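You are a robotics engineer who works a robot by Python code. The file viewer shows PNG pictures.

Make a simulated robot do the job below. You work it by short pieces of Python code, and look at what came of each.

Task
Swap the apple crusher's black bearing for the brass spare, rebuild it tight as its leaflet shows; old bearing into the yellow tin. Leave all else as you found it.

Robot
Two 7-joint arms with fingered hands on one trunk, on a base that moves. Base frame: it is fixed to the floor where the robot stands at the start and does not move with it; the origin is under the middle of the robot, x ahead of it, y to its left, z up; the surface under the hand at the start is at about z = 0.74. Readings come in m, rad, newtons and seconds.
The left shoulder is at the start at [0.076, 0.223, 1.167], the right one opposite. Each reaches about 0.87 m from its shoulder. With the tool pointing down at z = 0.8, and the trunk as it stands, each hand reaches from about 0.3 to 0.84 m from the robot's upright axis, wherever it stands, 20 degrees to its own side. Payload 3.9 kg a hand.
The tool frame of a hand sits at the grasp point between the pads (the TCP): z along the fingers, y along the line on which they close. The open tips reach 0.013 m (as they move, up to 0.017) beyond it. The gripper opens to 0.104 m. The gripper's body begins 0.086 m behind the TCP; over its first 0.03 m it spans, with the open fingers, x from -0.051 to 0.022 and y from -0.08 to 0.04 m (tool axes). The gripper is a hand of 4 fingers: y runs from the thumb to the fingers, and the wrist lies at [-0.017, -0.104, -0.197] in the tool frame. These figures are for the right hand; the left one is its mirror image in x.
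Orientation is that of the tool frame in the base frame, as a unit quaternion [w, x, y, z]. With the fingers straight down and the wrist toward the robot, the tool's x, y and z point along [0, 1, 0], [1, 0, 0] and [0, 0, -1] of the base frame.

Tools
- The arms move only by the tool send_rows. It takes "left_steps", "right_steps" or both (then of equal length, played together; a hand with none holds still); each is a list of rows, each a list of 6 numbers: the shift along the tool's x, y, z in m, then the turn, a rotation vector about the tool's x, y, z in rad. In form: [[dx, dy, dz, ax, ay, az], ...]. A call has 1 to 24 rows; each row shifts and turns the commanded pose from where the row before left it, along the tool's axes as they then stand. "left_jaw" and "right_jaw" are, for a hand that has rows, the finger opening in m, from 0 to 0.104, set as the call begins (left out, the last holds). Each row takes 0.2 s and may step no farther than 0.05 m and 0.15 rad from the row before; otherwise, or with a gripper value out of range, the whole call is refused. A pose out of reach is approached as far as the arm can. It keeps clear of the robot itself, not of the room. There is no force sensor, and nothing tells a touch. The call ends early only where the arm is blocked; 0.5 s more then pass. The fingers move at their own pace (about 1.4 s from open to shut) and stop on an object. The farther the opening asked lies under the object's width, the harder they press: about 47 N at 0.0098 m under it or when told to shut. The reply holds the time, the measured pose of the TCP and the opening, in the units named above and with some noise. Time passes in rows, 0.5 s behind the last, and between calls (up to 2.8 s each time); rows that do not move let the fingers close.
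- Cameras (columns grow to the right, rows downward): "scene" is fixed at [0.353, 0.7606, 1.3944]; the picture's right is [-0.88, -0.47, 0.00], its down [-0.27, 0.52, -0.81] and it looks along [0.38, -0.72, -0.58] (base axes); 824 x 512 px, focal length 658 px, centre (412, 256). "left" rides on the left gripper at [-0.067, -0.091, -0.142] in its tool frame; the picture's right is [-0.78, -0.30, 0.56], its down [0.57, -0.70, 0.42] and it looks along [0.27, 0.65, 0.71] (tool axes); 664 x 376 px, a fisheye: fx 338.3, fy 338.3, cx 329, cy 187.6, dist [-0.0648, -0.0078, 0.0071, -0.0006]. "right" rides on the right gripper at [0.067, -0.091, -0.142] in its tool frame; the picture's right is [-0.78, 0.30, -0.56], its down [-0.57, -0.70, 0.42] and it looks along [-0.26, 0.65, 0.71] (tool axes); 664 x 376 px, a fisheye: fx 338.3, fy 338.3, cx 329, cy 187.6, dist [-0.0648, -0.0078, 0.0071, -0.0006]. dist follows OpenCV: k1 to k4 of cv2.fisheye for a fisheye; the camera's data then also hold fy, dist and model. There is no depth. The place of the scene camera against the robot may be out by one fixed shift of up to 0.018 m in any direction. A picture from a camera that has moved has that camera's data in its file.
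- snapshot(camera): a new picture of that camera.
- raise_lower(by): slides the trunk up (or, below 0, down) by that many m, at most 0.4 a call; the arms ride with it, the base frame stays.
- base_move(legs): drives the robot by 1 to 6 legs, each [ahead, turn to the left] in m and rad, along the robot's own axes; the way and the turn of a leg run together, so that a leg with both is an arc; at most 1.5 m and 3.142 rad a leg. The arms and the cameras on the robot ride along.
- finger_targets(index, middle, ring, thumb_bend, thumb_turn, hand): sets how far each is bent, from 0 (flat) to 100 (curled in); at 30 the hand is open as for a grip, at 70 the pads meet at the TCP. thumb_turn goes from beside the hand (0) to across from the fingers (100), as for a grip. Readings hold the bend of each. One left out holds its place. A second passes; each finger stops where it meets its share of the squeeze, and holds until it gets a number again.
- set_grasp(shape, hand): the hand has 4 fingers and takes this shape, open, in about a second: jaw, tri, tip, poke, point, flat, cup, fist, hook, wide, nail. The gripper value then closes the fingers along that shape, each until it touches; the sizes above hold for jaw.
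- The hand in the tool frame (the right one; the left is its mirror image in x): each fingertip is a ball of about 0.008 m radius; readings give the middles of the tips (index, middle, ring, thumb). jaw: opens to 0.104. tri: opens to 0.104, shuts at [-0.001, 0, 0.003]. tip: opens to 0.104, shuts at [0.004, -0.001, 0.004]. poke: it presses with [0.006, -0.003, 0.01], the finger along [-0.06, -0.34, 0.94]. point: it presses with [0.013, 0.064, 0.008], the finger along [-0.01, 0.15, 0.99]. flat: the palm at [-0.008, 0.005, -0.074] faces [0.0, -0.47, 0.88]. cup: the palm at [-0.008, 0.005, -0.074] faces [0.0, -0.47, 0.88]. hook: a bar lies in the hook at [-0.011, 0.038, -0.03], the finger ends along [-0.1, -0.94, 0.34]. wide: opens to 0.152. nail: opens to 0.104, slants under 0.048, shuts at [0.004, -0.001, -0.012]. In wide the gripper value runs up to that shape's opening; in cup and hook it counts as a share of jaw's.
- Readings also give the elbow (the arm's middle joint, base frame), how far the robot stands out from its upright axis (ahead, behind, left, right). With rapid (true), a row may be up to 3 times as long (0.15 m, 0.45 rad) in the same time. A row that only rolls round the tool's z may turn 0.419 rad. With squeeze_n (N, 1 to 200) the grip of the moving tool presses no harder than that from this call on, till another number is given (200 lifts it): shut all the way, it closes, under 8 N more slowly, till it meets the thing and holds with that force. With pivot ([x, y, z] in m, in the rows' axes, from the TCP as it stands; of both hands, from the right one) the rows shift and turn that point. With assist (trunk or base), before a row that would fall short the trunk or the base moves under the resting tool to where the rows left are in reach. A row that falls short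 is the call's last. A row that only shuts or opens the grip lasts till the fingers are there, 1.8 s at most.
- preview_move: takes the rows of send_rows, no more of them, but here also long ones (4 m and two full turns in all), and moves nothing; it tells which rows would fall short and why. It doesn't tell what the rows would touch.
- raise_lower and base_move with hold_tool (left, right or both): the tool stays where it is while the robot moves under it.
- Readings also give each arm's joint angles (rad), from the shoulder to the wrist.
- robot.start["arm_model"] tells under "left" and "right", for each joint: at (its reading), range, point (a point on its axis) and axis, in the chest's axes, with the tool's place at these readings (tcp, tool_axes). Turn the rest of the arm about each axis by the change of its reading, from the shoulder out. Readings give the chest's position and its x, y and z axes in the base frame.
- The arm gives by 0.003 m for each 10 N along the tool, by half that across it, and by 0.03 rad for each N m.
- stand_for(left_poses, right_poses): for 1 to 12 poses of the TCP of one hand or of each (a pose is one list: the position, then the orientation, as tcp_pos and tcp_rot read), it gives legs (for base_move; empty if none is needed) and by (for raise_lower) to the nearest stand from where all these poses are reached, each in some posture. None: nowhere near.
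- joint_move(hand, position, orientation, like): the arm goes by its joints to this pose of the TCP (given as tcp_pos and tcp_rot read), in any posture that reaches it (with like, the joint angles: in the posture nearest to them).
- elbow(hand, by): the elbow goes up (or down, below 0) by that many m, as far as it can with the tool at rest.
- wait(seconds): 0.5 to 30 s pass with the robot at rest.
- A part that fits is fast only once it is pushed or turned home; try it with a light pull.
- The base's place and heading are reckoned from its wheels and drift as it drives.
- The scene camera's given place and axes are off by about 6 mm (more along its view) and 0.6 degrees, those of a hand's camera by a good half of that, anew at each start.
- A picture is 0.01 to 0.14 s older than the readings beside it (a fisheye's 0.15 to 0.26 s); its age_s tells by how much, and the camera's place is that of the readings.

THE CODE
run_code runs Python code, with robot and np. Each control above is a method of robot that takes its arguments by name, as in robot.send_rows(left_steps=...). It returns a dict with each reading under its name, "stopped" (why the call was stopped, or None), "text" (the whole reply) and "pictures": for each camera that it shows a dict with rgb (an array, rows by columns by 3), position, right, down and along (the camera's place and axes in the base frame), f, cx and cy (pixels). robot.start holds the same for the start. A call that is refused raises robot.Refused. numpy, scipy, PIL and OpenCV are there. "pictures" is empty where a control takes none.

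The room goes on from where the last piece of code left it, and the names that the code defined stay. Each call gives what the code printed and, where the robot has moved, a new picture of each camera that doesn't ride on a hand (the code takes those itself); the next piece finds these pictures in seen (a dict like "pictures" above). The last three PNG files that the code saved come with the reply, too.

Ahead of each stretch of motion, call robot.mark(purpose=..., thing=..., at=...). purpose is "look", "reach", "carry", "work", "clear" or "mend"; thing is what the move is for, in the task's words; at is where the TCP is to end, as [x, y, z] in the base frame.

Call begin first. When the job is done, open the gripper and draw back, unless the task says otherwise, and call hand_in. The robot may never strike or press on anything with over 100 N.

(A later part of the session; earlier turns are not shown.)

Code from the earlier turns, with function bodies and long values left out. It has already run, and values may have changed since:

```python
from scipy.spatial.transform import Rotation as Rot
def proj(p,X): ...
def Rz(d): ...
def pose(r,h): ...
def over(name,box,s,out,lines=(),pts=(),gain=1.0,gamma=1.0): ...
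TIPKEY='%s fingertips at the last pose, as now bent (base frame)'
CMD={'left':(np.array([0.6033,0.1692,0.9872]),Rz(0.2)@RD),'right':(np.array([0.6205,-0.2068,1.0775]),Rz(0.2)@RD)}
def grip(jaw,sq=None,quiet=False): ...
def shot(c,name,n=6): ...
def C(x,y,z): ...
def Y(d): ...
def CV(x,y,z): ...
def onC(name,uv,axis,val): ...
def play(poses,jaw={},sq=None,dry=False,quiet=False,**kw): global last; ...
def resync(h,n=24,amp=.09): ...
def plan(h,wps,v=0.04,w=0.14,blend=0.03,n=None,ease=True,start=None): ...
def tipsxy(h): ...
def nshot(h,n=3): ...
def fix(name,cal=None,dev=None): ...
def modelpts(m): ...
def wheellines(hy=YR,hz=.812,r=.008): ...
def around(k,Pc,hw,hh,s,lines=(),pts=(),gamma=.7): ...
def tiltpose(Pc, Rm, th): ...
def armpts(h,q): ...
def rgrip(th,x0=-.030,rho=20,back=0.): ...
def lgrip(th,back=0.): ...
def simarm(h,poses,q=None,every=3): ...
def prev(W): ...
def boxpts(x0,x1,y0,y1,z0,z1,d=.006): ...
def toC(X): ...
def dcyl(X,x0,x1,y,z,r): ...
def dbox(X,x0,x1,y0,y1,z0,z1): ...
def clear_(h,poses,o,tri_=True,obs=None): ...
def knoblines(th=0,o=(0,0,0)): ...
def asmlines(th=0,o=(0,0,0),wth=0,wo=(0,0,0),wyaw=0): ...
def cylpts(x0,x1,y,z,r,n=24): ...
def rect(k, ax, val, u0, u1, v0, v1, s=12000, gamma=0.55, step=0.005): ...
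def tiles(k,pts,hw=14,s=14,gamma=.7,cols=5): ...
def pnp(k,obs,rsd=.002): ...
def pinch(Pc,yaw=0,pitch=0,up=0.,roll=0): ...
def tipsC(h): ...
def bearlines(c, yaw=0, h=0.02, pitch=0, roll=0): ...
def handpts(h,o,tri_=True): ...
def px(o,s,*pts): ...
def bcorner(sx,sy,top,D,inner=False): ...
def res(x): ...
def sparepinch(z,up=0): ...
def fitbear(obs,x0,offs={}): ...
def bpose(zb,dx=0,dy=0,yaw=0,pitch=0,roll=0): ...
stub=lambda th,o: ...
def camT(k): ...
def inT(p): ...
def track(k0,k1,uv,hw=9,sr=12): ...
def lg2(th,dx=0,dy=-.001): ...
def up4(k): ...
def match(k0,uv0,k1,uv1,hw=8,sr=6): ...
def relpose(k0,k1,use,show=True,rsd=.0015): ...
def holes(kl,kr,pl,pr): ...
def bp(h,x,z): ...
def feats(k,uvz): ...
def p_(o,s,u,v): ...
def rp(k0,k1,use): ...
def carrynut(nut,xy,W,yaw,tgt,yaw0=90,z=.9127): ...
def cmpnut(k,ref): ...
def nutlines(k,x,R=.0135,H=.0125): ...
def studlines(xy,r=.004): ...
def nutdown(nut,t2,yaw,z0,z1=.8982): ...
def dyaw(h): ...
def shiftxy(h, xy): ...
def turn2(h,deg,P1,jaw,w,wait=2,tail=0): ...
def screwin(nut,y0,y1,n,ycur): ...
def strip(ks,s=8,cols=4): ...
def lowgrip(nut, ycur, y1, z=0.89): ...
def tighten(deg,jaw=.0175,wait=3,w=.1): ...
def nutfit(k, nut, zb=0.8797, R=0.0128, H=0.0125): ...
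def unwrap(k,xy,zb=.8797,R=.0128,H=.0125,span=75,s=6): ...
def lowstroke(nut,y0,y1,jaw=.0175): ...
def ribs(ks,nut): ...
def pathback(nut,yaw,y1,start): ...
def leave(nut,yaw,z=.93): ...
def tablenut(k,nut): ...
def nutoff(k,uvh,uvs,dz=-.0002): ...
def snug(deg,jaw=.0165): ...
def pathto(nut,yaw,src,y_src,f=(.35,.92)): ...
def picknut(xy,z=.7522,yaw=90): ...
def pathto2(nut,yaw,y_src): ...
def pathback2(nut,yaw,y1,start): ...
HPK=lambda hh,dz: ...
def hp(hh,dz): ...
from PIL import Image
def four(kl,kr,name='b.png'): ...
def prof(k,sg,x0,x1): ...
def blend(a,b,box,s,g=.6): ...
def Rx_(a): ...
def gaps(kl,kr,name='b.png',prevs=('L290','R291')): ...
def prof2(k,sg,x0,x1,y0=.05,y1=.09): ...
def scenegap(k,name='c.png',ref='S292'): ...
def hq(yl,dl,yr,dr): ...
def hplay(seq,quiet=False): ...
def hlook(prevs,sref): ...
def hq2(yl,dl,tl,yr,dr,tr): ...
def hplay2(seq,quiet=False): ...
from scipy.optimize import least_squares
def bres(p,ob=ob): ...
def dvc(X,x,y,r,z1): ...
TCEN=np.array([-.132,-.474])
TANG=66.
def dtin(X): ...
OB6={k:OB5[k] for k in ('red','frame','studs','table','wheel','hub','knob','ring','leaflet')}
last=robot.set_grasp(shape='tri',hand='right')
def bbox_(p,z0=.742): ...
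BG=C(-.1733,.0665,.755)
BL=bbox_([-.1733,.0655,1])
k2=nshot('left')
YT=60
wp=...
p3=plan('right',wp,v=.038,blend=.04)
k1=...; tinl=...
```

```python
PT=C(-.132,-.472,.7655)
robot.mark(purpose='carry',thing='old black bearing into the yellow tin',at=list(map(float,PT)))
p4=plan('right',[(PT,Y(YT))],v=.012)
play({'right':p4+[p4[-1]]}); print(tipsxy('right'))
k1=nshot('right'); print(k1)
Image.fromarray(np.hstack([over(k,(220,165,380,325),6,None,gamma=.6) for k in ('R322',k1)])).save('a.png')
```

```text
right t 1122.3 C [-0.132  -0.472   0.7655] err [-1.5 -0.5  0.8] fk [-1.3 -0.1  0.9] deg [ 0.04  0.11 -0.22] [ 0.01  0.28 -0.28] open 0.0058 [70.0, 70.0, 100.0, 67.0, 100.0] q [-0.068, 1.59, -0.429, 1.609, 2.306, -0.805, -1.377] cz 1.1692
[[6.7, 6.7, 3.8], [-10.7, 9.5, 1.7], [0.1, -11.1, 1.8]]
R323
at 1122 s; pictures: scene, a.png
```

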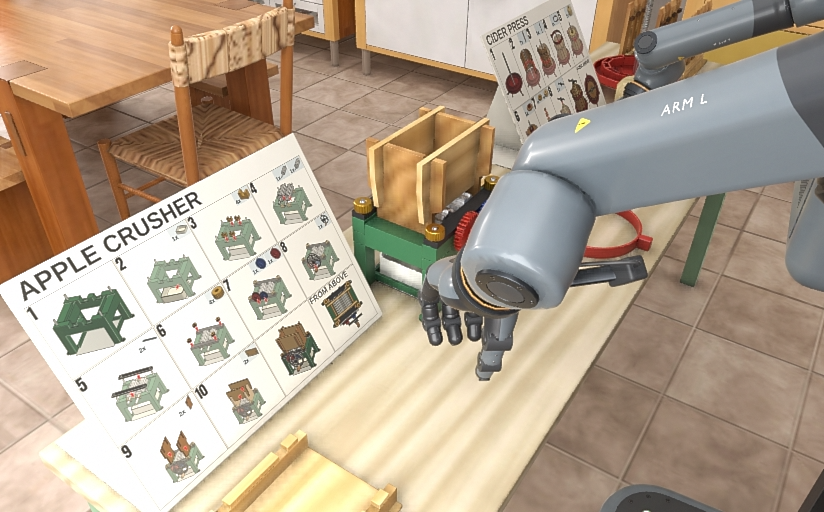

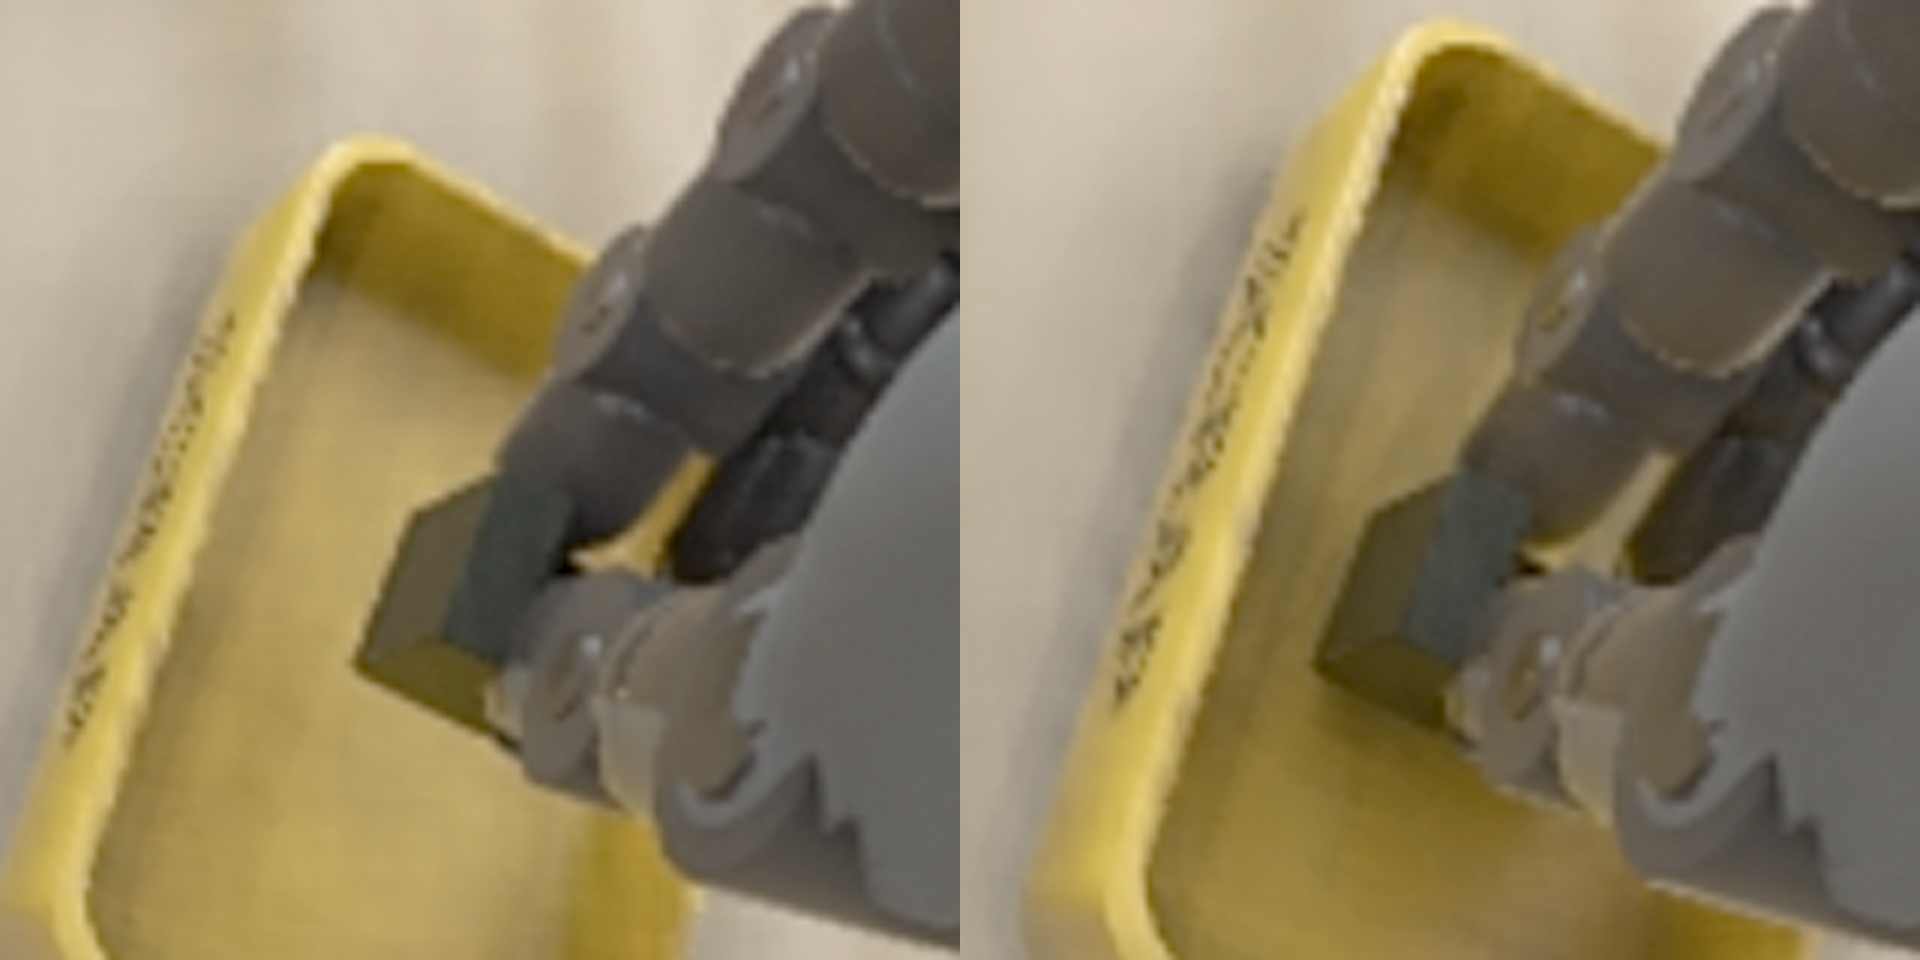

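```python
PT2=C(-.132,-.472,.7615)
play({'right':[(PT2,Y(YT))]},quiet=True)
robot.mark(purpose='clear',thing='old black bearing in the yellow tin',at=list(map(float,C(-.17,-.45,.90))))
play({'right':[(PT2,Y(YT))]*3},jaw={'right':.028},quiet=True); print(last['right_opening'])
p5=plan('right',[(C(-.132,-.472,.815),Y(YT)),(C(-.17,-.45,.90),Y(YT-12))],v=.03)
clear_('right',p5,.028,True,OB6)
play({'right':p5+[p5[-1]]*2})
k1=nshot('right'); print(k1)
Image.fromarray(over(k1,(0,0,664,376),3,None,[tinl(TCEN,TANG,.767)],gamma=.8)).save('a.png')
```

```text
0.0285
right {'red': (0.3919, 6), 'frame': (0.2995, 4), 'studs': (0.3125, 6), 'table': (0.024, 0), 'wheel': (0.3162, 5), 'hub': (0.3543, 6), 'knob': (0.3666, 3), 'ring': (0.0498, 0), 'leaflet': (9.0, 0), 'hopper': (0.3109, 6), 'tin': (0.0056, 0), 'jug': (0.0502, 0), 'cider': (0.0678, 0)}
right t 1127.2 C [-0.17 -0.45  0.9 ] err [ 1.6 -2.  -1.1] fk [ 2.  -0.9  0.7] deg [-0.15 -0.06 -0.01] [-0.23 -0.23  0.08] open 0.0298 [59.0, 59.0, 95.0, 58.0, 100.0] q [0.351, 2.213, -0.922, 1.993, 2.88, -0.607, -1.412] cz 1.1698
R324
at 1127 s; pictures: scene, a.png
```

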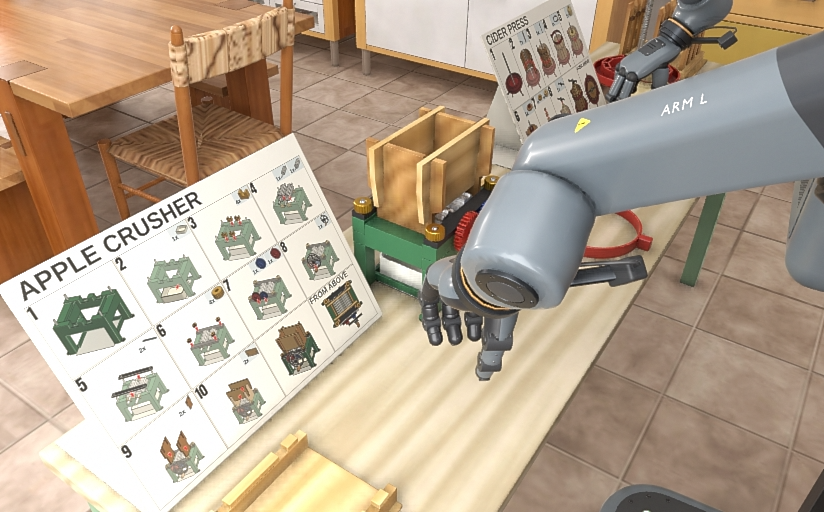

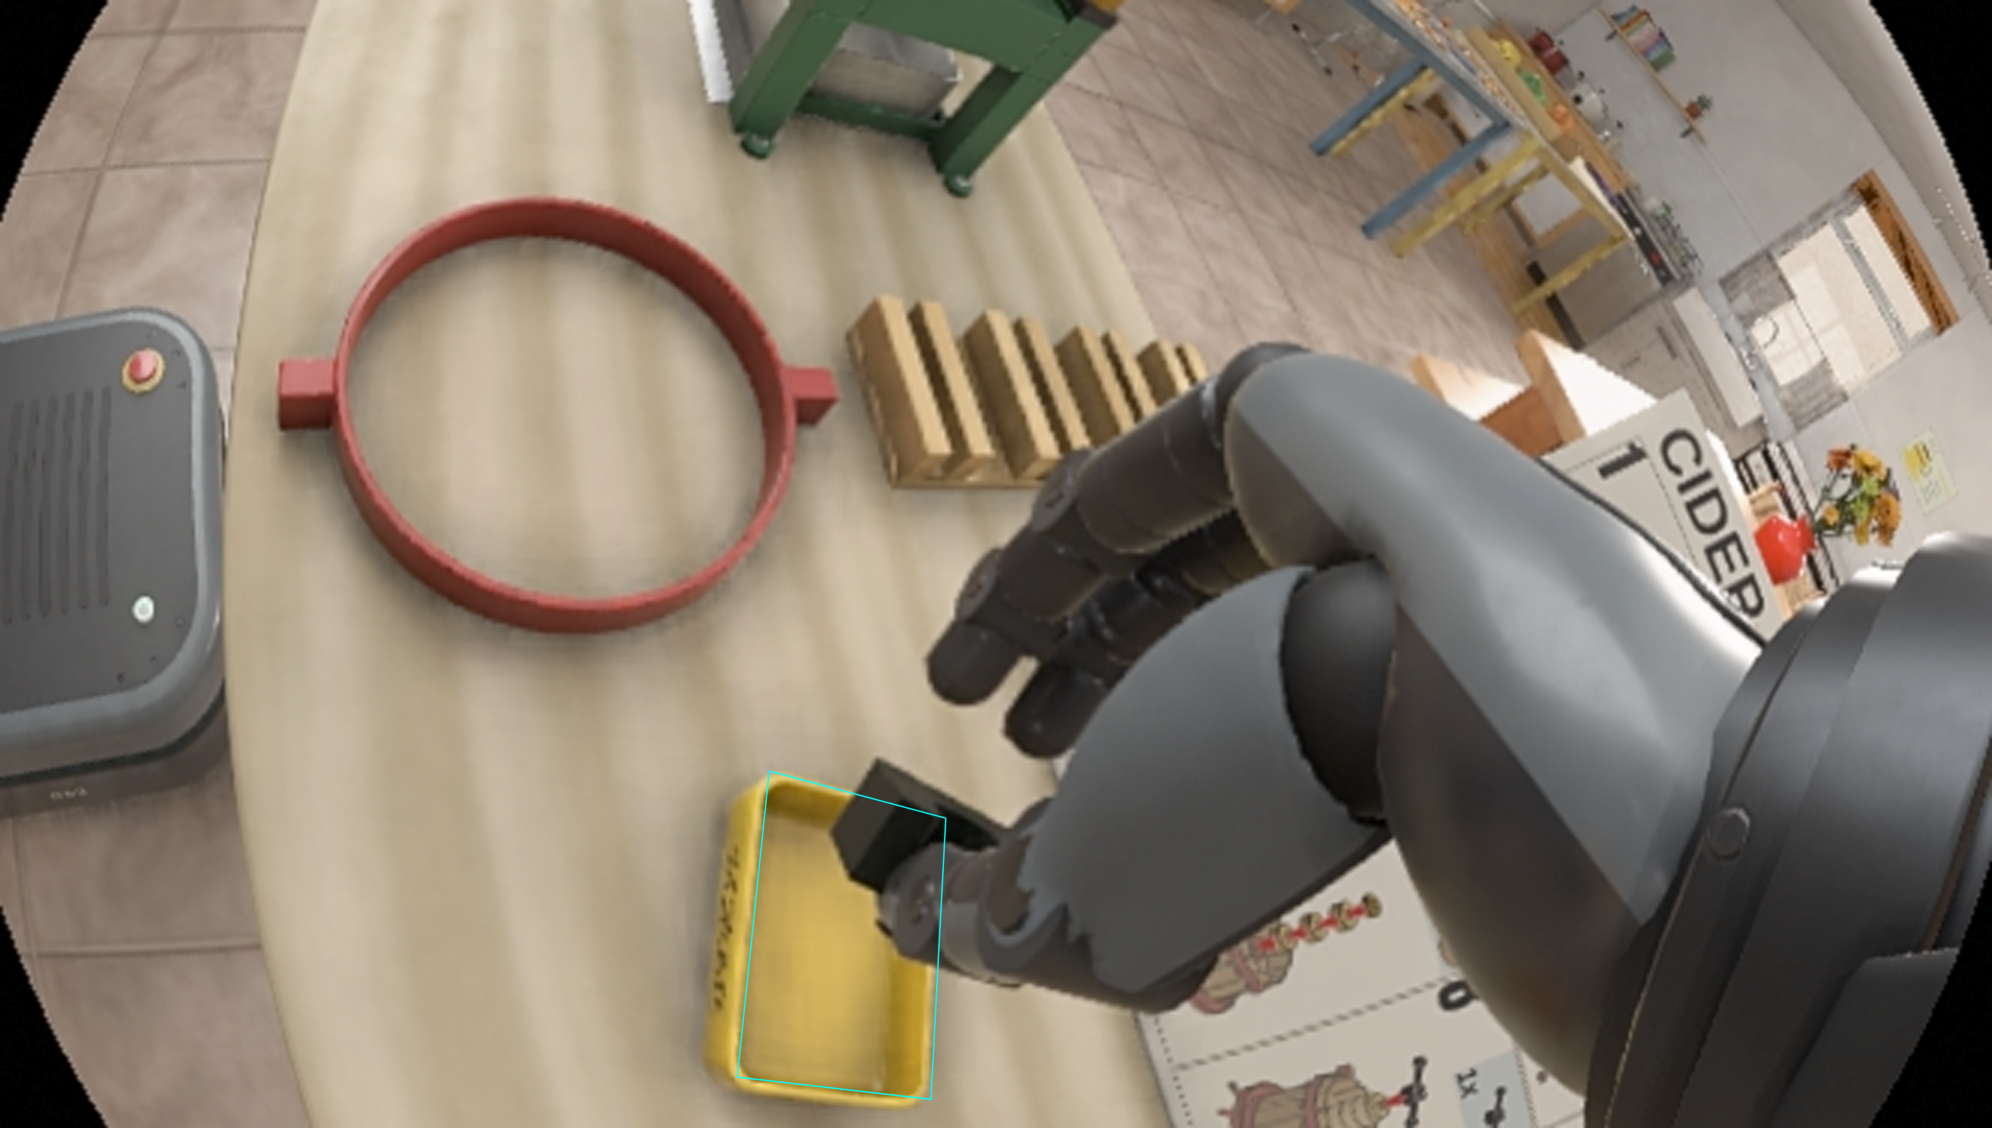

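```python
k1=nshot('right',6); print(k1); shot('scene','S325',8)
print(np.round(last['right_fingertips'],4).tolist())
Image.fromarray(over(k1,(265,230,365,330),18,None,gamma=.42)).save('a.png')
Image.fromarray(around('S325',CMD['right'][0]+CV(0,0,.02),40,40,16,gamma=.6)).save('b.png')
```

```text
R325
[[0.0082, 0.022, 0.0041], [-0.0112, 0.0205, 0.0047], [-0.03, -0.0067, -0.0538], [-0.0003, -0.0236, 0.0024]]
at 1127 s; pictures: a.png, b.png
```

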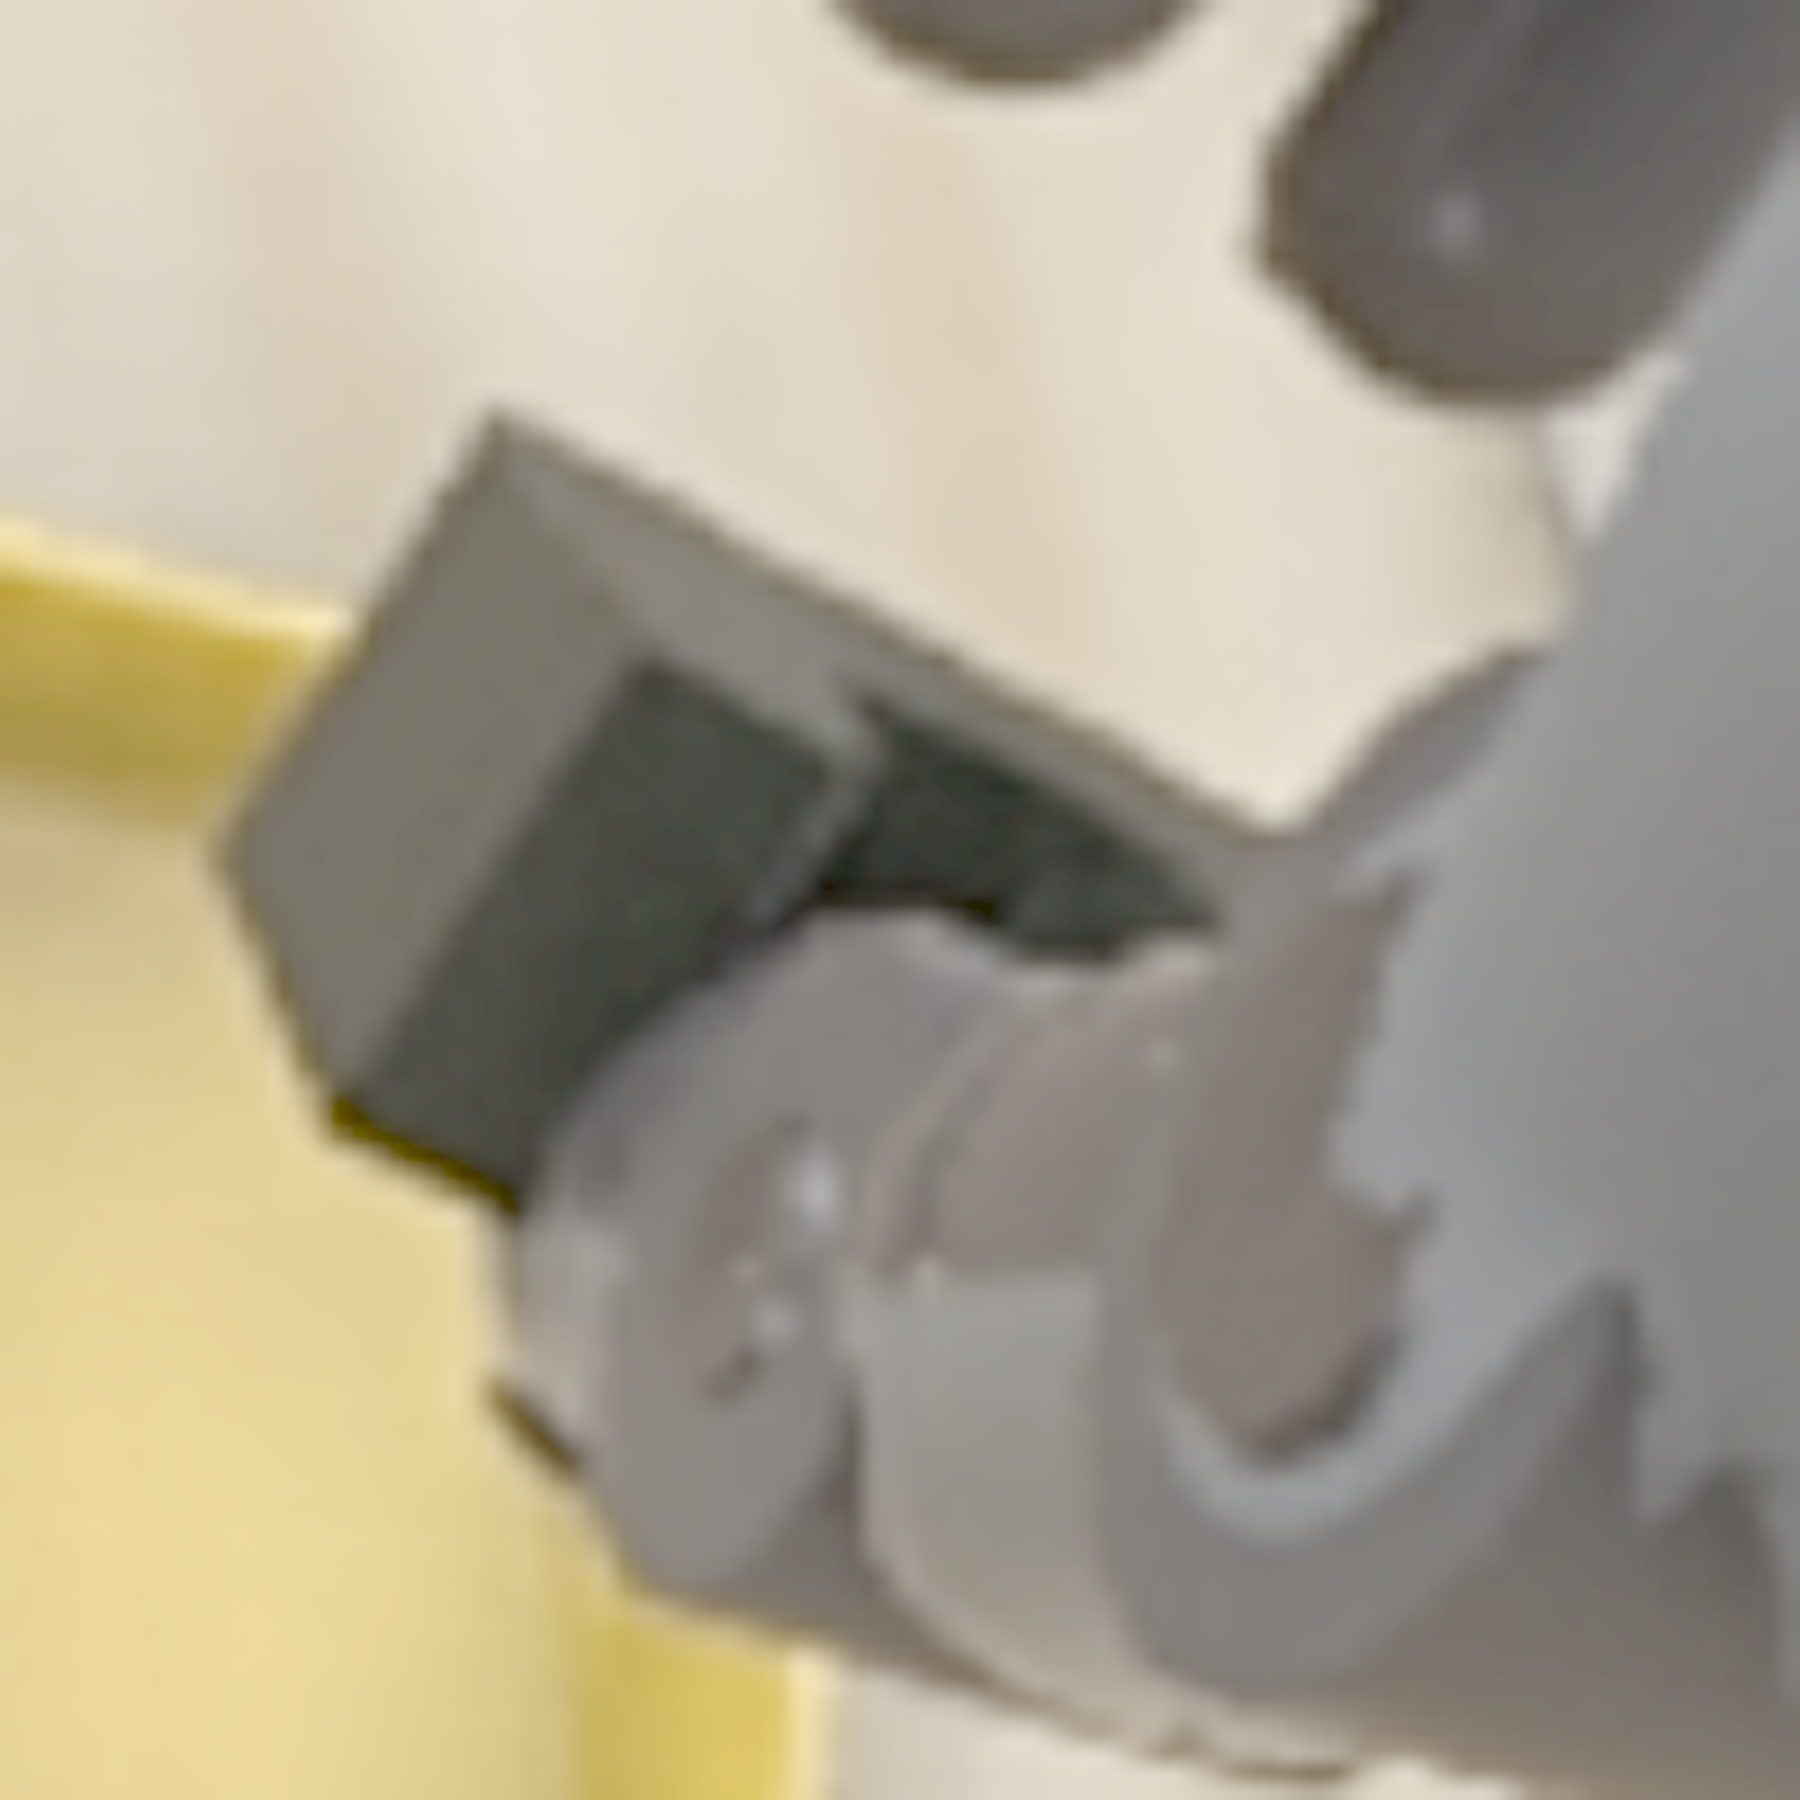

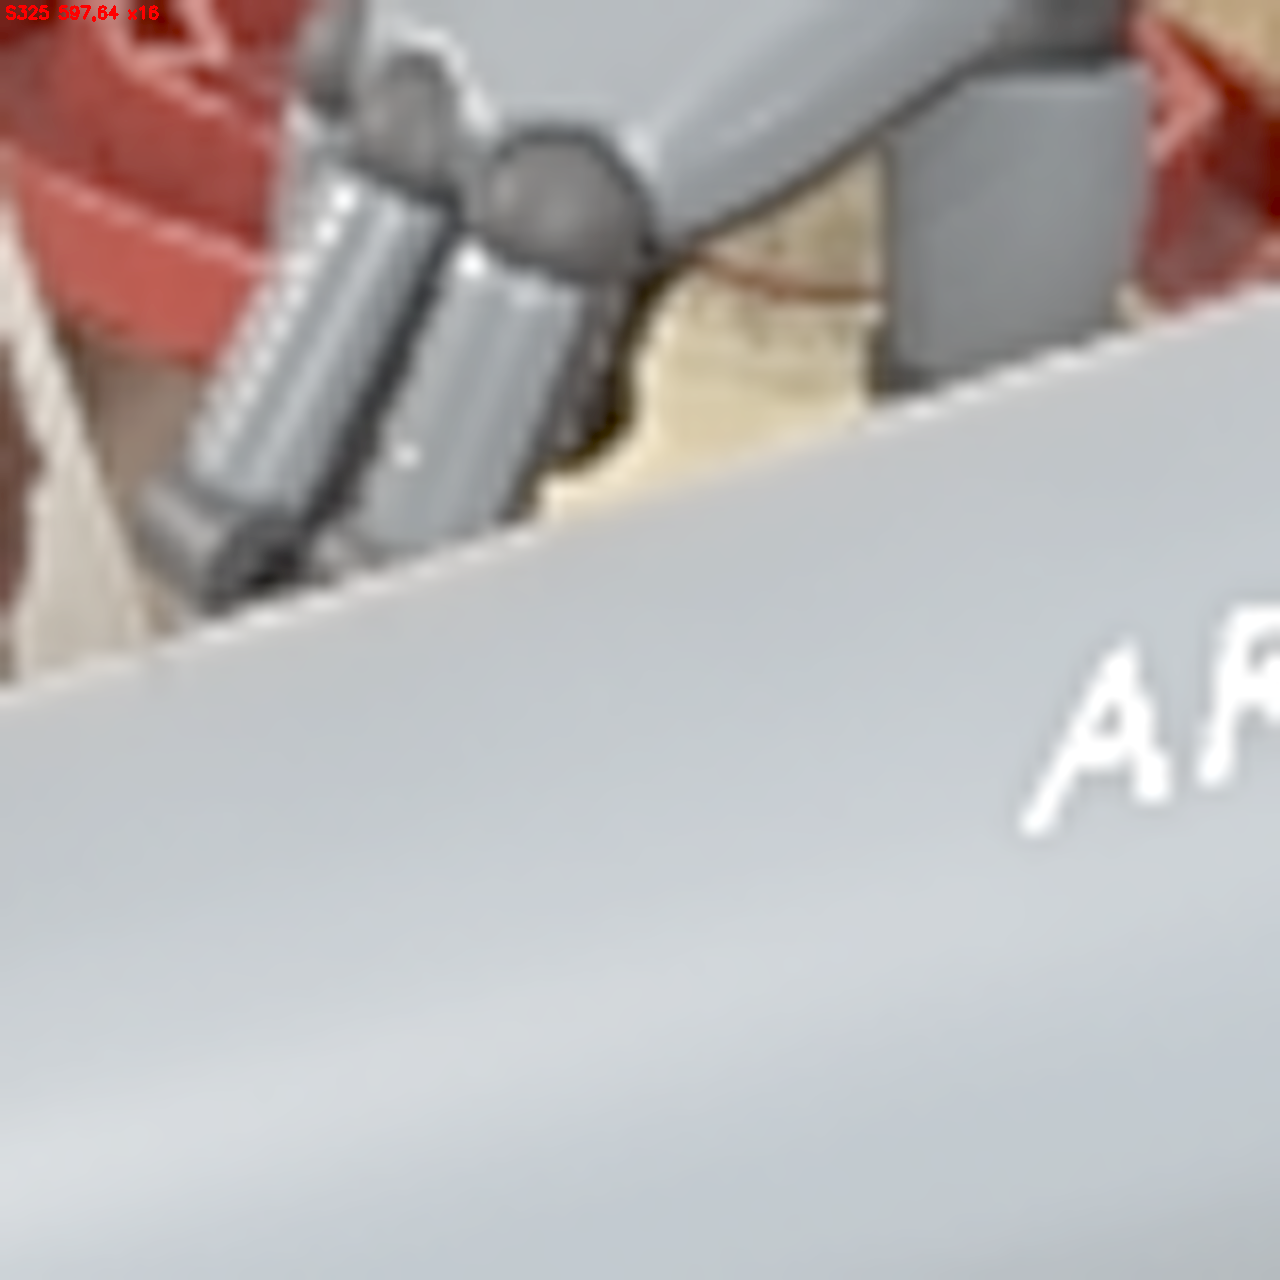

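```python
c=fix('R325'); Pt,Rt=pose(last,'right')
def bfit(k,us,cs,line=None,x0=None,PR=None):
    c=fix(k); Pt,Rt=PR
    def f(p):
        Rb=Rot.from_rotvec(p[3:]).as_matrix()
        W=lambda v:Pt+Rt@(p[:3]+Rb@np.array(v))
        r=list((proj(c,np.array([W(v) for v in cs]))-np.array(us)).ravel())
        if line:
            a,b=proj(c,np.array([W(line[0]),W(line[1])])); d=(b-a)/np.linalg.norm(b-a); q=np.array(line[2])-a; r.append(d[0]*q[1]-d[1]*q[0])
        return np.array(r)
    s=least_squares(f,x0,x_scale=[1e-3]*3+[.1]*3); print((s.x[:3]*1000).round(1),np.degrees(s.x[3:]).round(1),f(s.x).round(1)); return s.x
# bearing frame: x along length (tool x), y thickness (tool y), z from prong tops toward base (tool z); origin: middle of the prong tops
us=px((265,230),18,(495,410),(640,650),(335,1110),(215,860))
cs=[(.0148,.0083,.0203),(.0135,.0083,0),(.0135,-.0083,0),(.0148,-.0083,.0203)]
pb=bfit('R325',us,cs,((.0148,.0083,.0203),(-.0148,.0083,.0203),px((265,230),18,(1270,830))[0]),[0,-.02,0,-.8,0,0],(Pt,Rt))
Rb=Rot.from_rotvec(pb[3:]).as_matrix()
print('thumb in bearing frame',(Rb.T@(np.array(last['right_fingertips'][3])-pb[:3])*1000).round(1))
print('corners in tool',[( (pb[:3]+Rb@np.array([0,b*.0083,z]))*1000).round(1).tolist() for b in(1,-1) for z in(0,.0203)])
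# notch width from the earlier close picture
for uv in px((268,196),8,(487,315),(425,520),(640,435),(365,560),(470,635),(400,265),(322,470)):
    print((onC('R318',uv,2,.7623)*1000).round(1))
```

```text
[ -0.5 -18.3   0.8] [-38.8  -1.8  -3.5] [-0.2  0.2 -0.1 -0.4  0.1  0.6  0.3 -0.5 -0.2]
thumb in bearing frame [ 0.5 -5.1 -2.1]
corners in tool [[0.0, -11.9, -4.4], [-0.2, 0.9, 11.4], [-1.1, -24.8, 6.0], [-1.2, -12.0, 21.8]]
[-164.4   73.2  762.3]
[-180.2   71.9  762.3]
[-165.3   59.5  762.3]
[-185.    74.6  762.3]
[-185.5   66.1  762.3]
[-165.1   80.2  762.3]
[-181.3   79.6  762.3]
at 1127 s; pictures: none, as the robot has not moved
```

```python
TCEN=np.array([-.1335,-.474]); uT=np.array([np.cos(np.radians(66)),np.sin(np.radians(66))])
def tp(u,z): return (C(*(TCEN+uT*u+[.001,.0005]),z),Y(66))
robot.mark(purpose='mend',thing='old black bearing into the yellow tin',at=list(map(float,tp(.025,.757)[0])))
p6=plan('right',[tp(.018,.835),tp(.025,.787)],v=.024); print(len(p6))
clear_('right',p6,.055,True,{k:OB6[k] for k in('tin','ring','cider','jug')})
if play({'right':p6},dry=True):
    play({'right':p6+[p6[-1]]},jaw={'right':.055})
    print(np.round(last['right_fingertips'],4).tolist())
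    k1=nshot('right'); print(k1)
    Image.fromarray(over(k1,(180,130,420,376),7,None,[tinl(TCEN,TANG,.767)],gamma=.55)).save('a.png')
```

```text
7
right {'tin': (0.011, 6), 'ring': (0.0237, 6), 'cider': (0.0595, 6), 'jug': (0.0434, 6)}
7 rows: ok
right t 1129.0 C [-0.1223 -0.4507  0.787 ] err [ 1.3 -1.5 -0.4] fk [ 0.7 -0.7  0.5] deg [ 0.06  0.22 -0.12] [ 0.11  0.21 -0.18] open 0.0558 [49.0, 49.0, 95.0, 48.0, 100.0] q [0.401, 1.698, -0.939, 1.625, 2.487, -0.806, -1.503] cz 1.1704
[[0.0092, 0.0349, 0.0041], [-0.0107, 0.0368, 0.004], [-0.03, -0.0067, -0.0538], [-0.0008, -0.0366, 0.0034]]
R326
at 1129 s; pictures: scene, a.png
```

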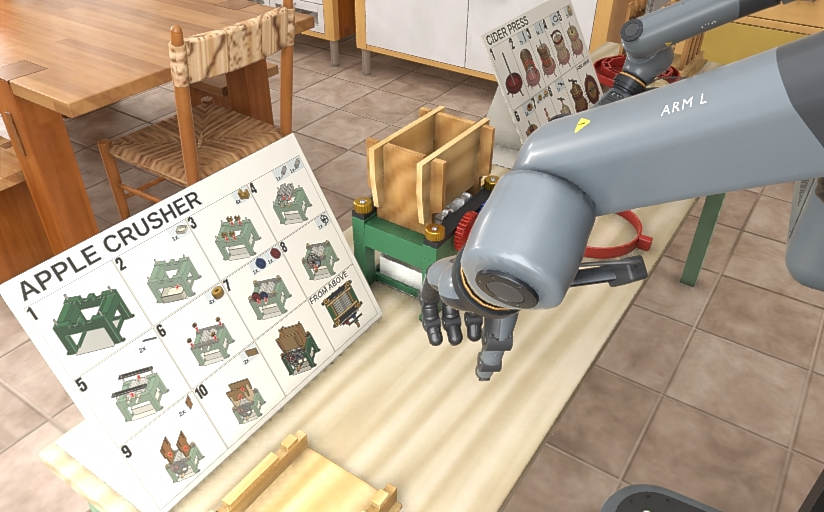

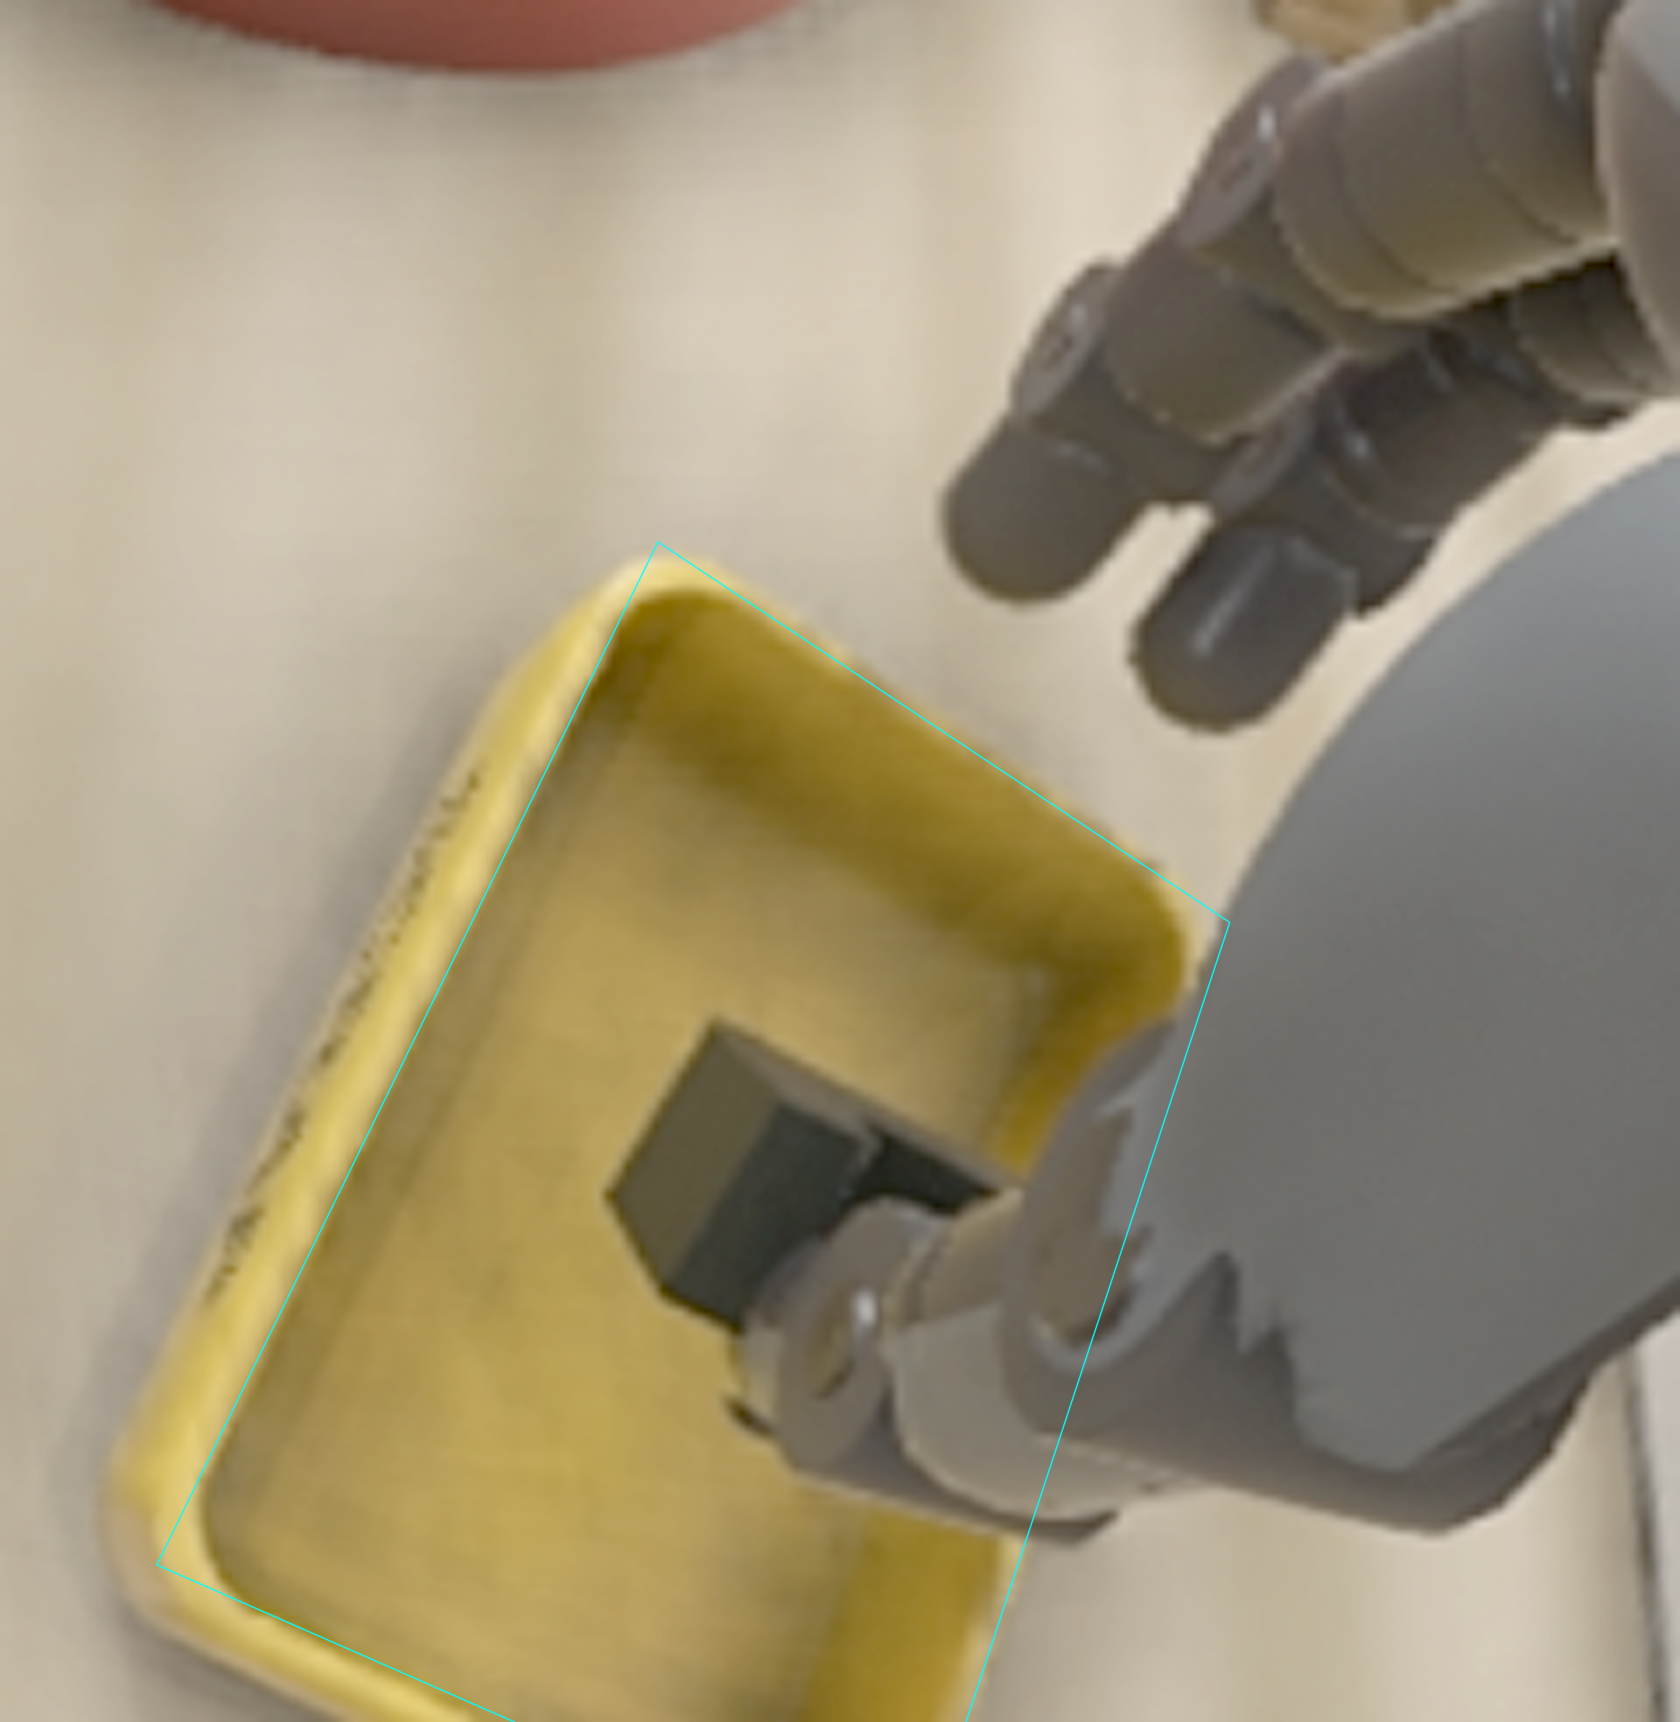

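```python
last=robot.finger_targets(index=80,middle=80,hand='right'); print(last['stopped'],last['right_bend'],np.round(last['right_fingertips'],4).tolist())
resync('right',16)
k1=nshot('right'); print(k1)
Image.fromarray(over(k1,(220,180,400,370),9,None,gamma=.5)).save('a.png')
```

```text
None [71.0, 70.0, 95.0, 51.0, 100.0] [[0.0084, 0.0093, 0.0014], [-0.0111, 0.0122, -0.002], [-0.03, -0.0067, -0.0538], [-0.0008, -0.0366, 0.0034]]
resync right 16 [0.  0.3 0.1] [ 0.   -0.02  0.01] res 0.00019
R327
at 1130 s; pictures: scene, a.png
```

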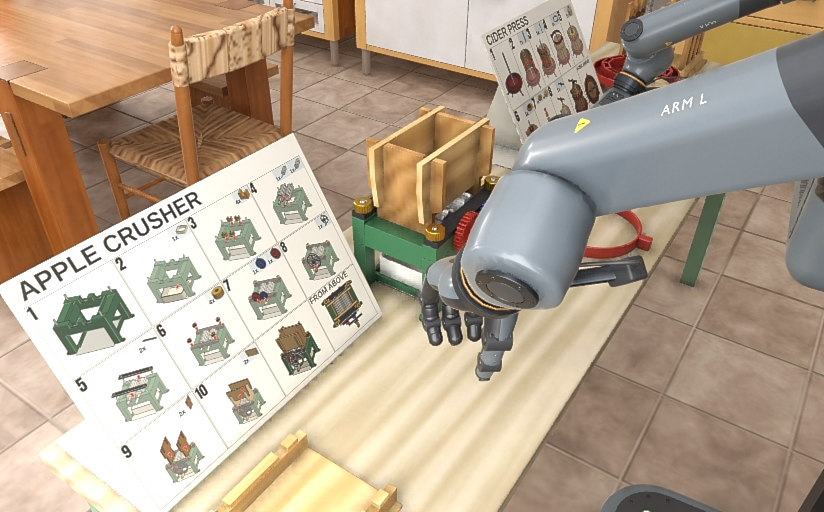

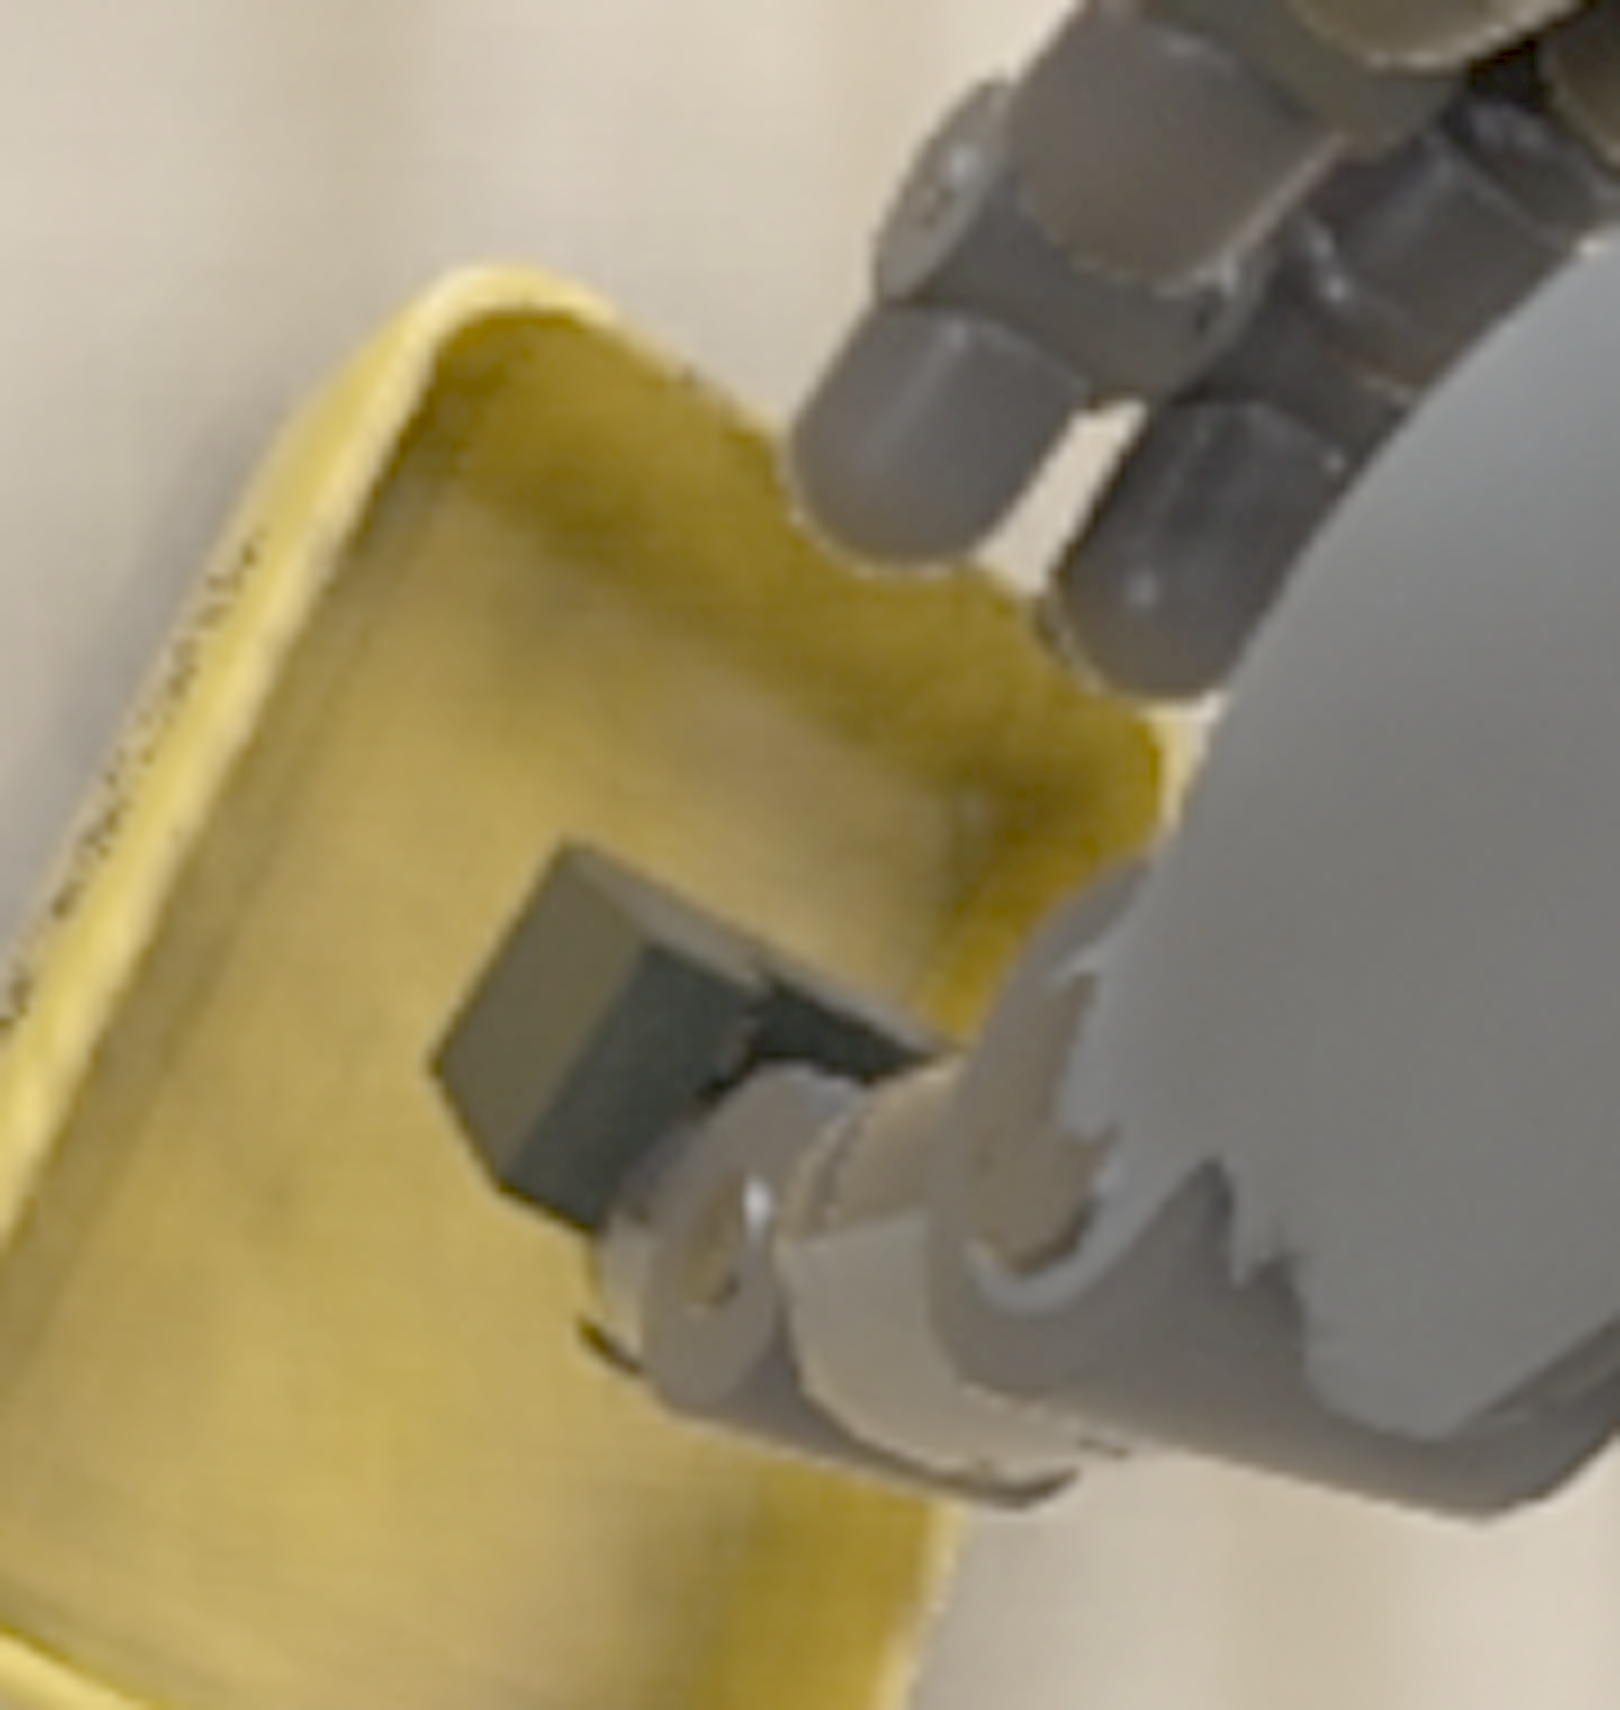

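```python
r=robot.preview_move(right_steps=[[0,0,0,0,0,0]]); ft=(np.array(r[TIPKEY%'right'])-CMD['right'][0])@CMD['right'][1]; print(ft.round(4))
s_=robot.snapshot(camera='right'); print([k for k in s_], s_.get('right_bend'), s_.get('right_fingertips'))
k1=nshot('right'); print(k1)
Image.fromarray(over(k1,(220,180,400,370),9,None,gamma=.5)).save('a.png')
```

```text
[[ 0.0076  0.0104  0.0011]
 [-0.0112  0.0119 -0.0019]
 [-0.0302 -0.0072 -0.0539]
 [-0.     -0.0371  0.0031]]
['stopped', 'text', 'taken', 'pictures'] None None
R328
at 1130 s; pictures: scene, a.png
```

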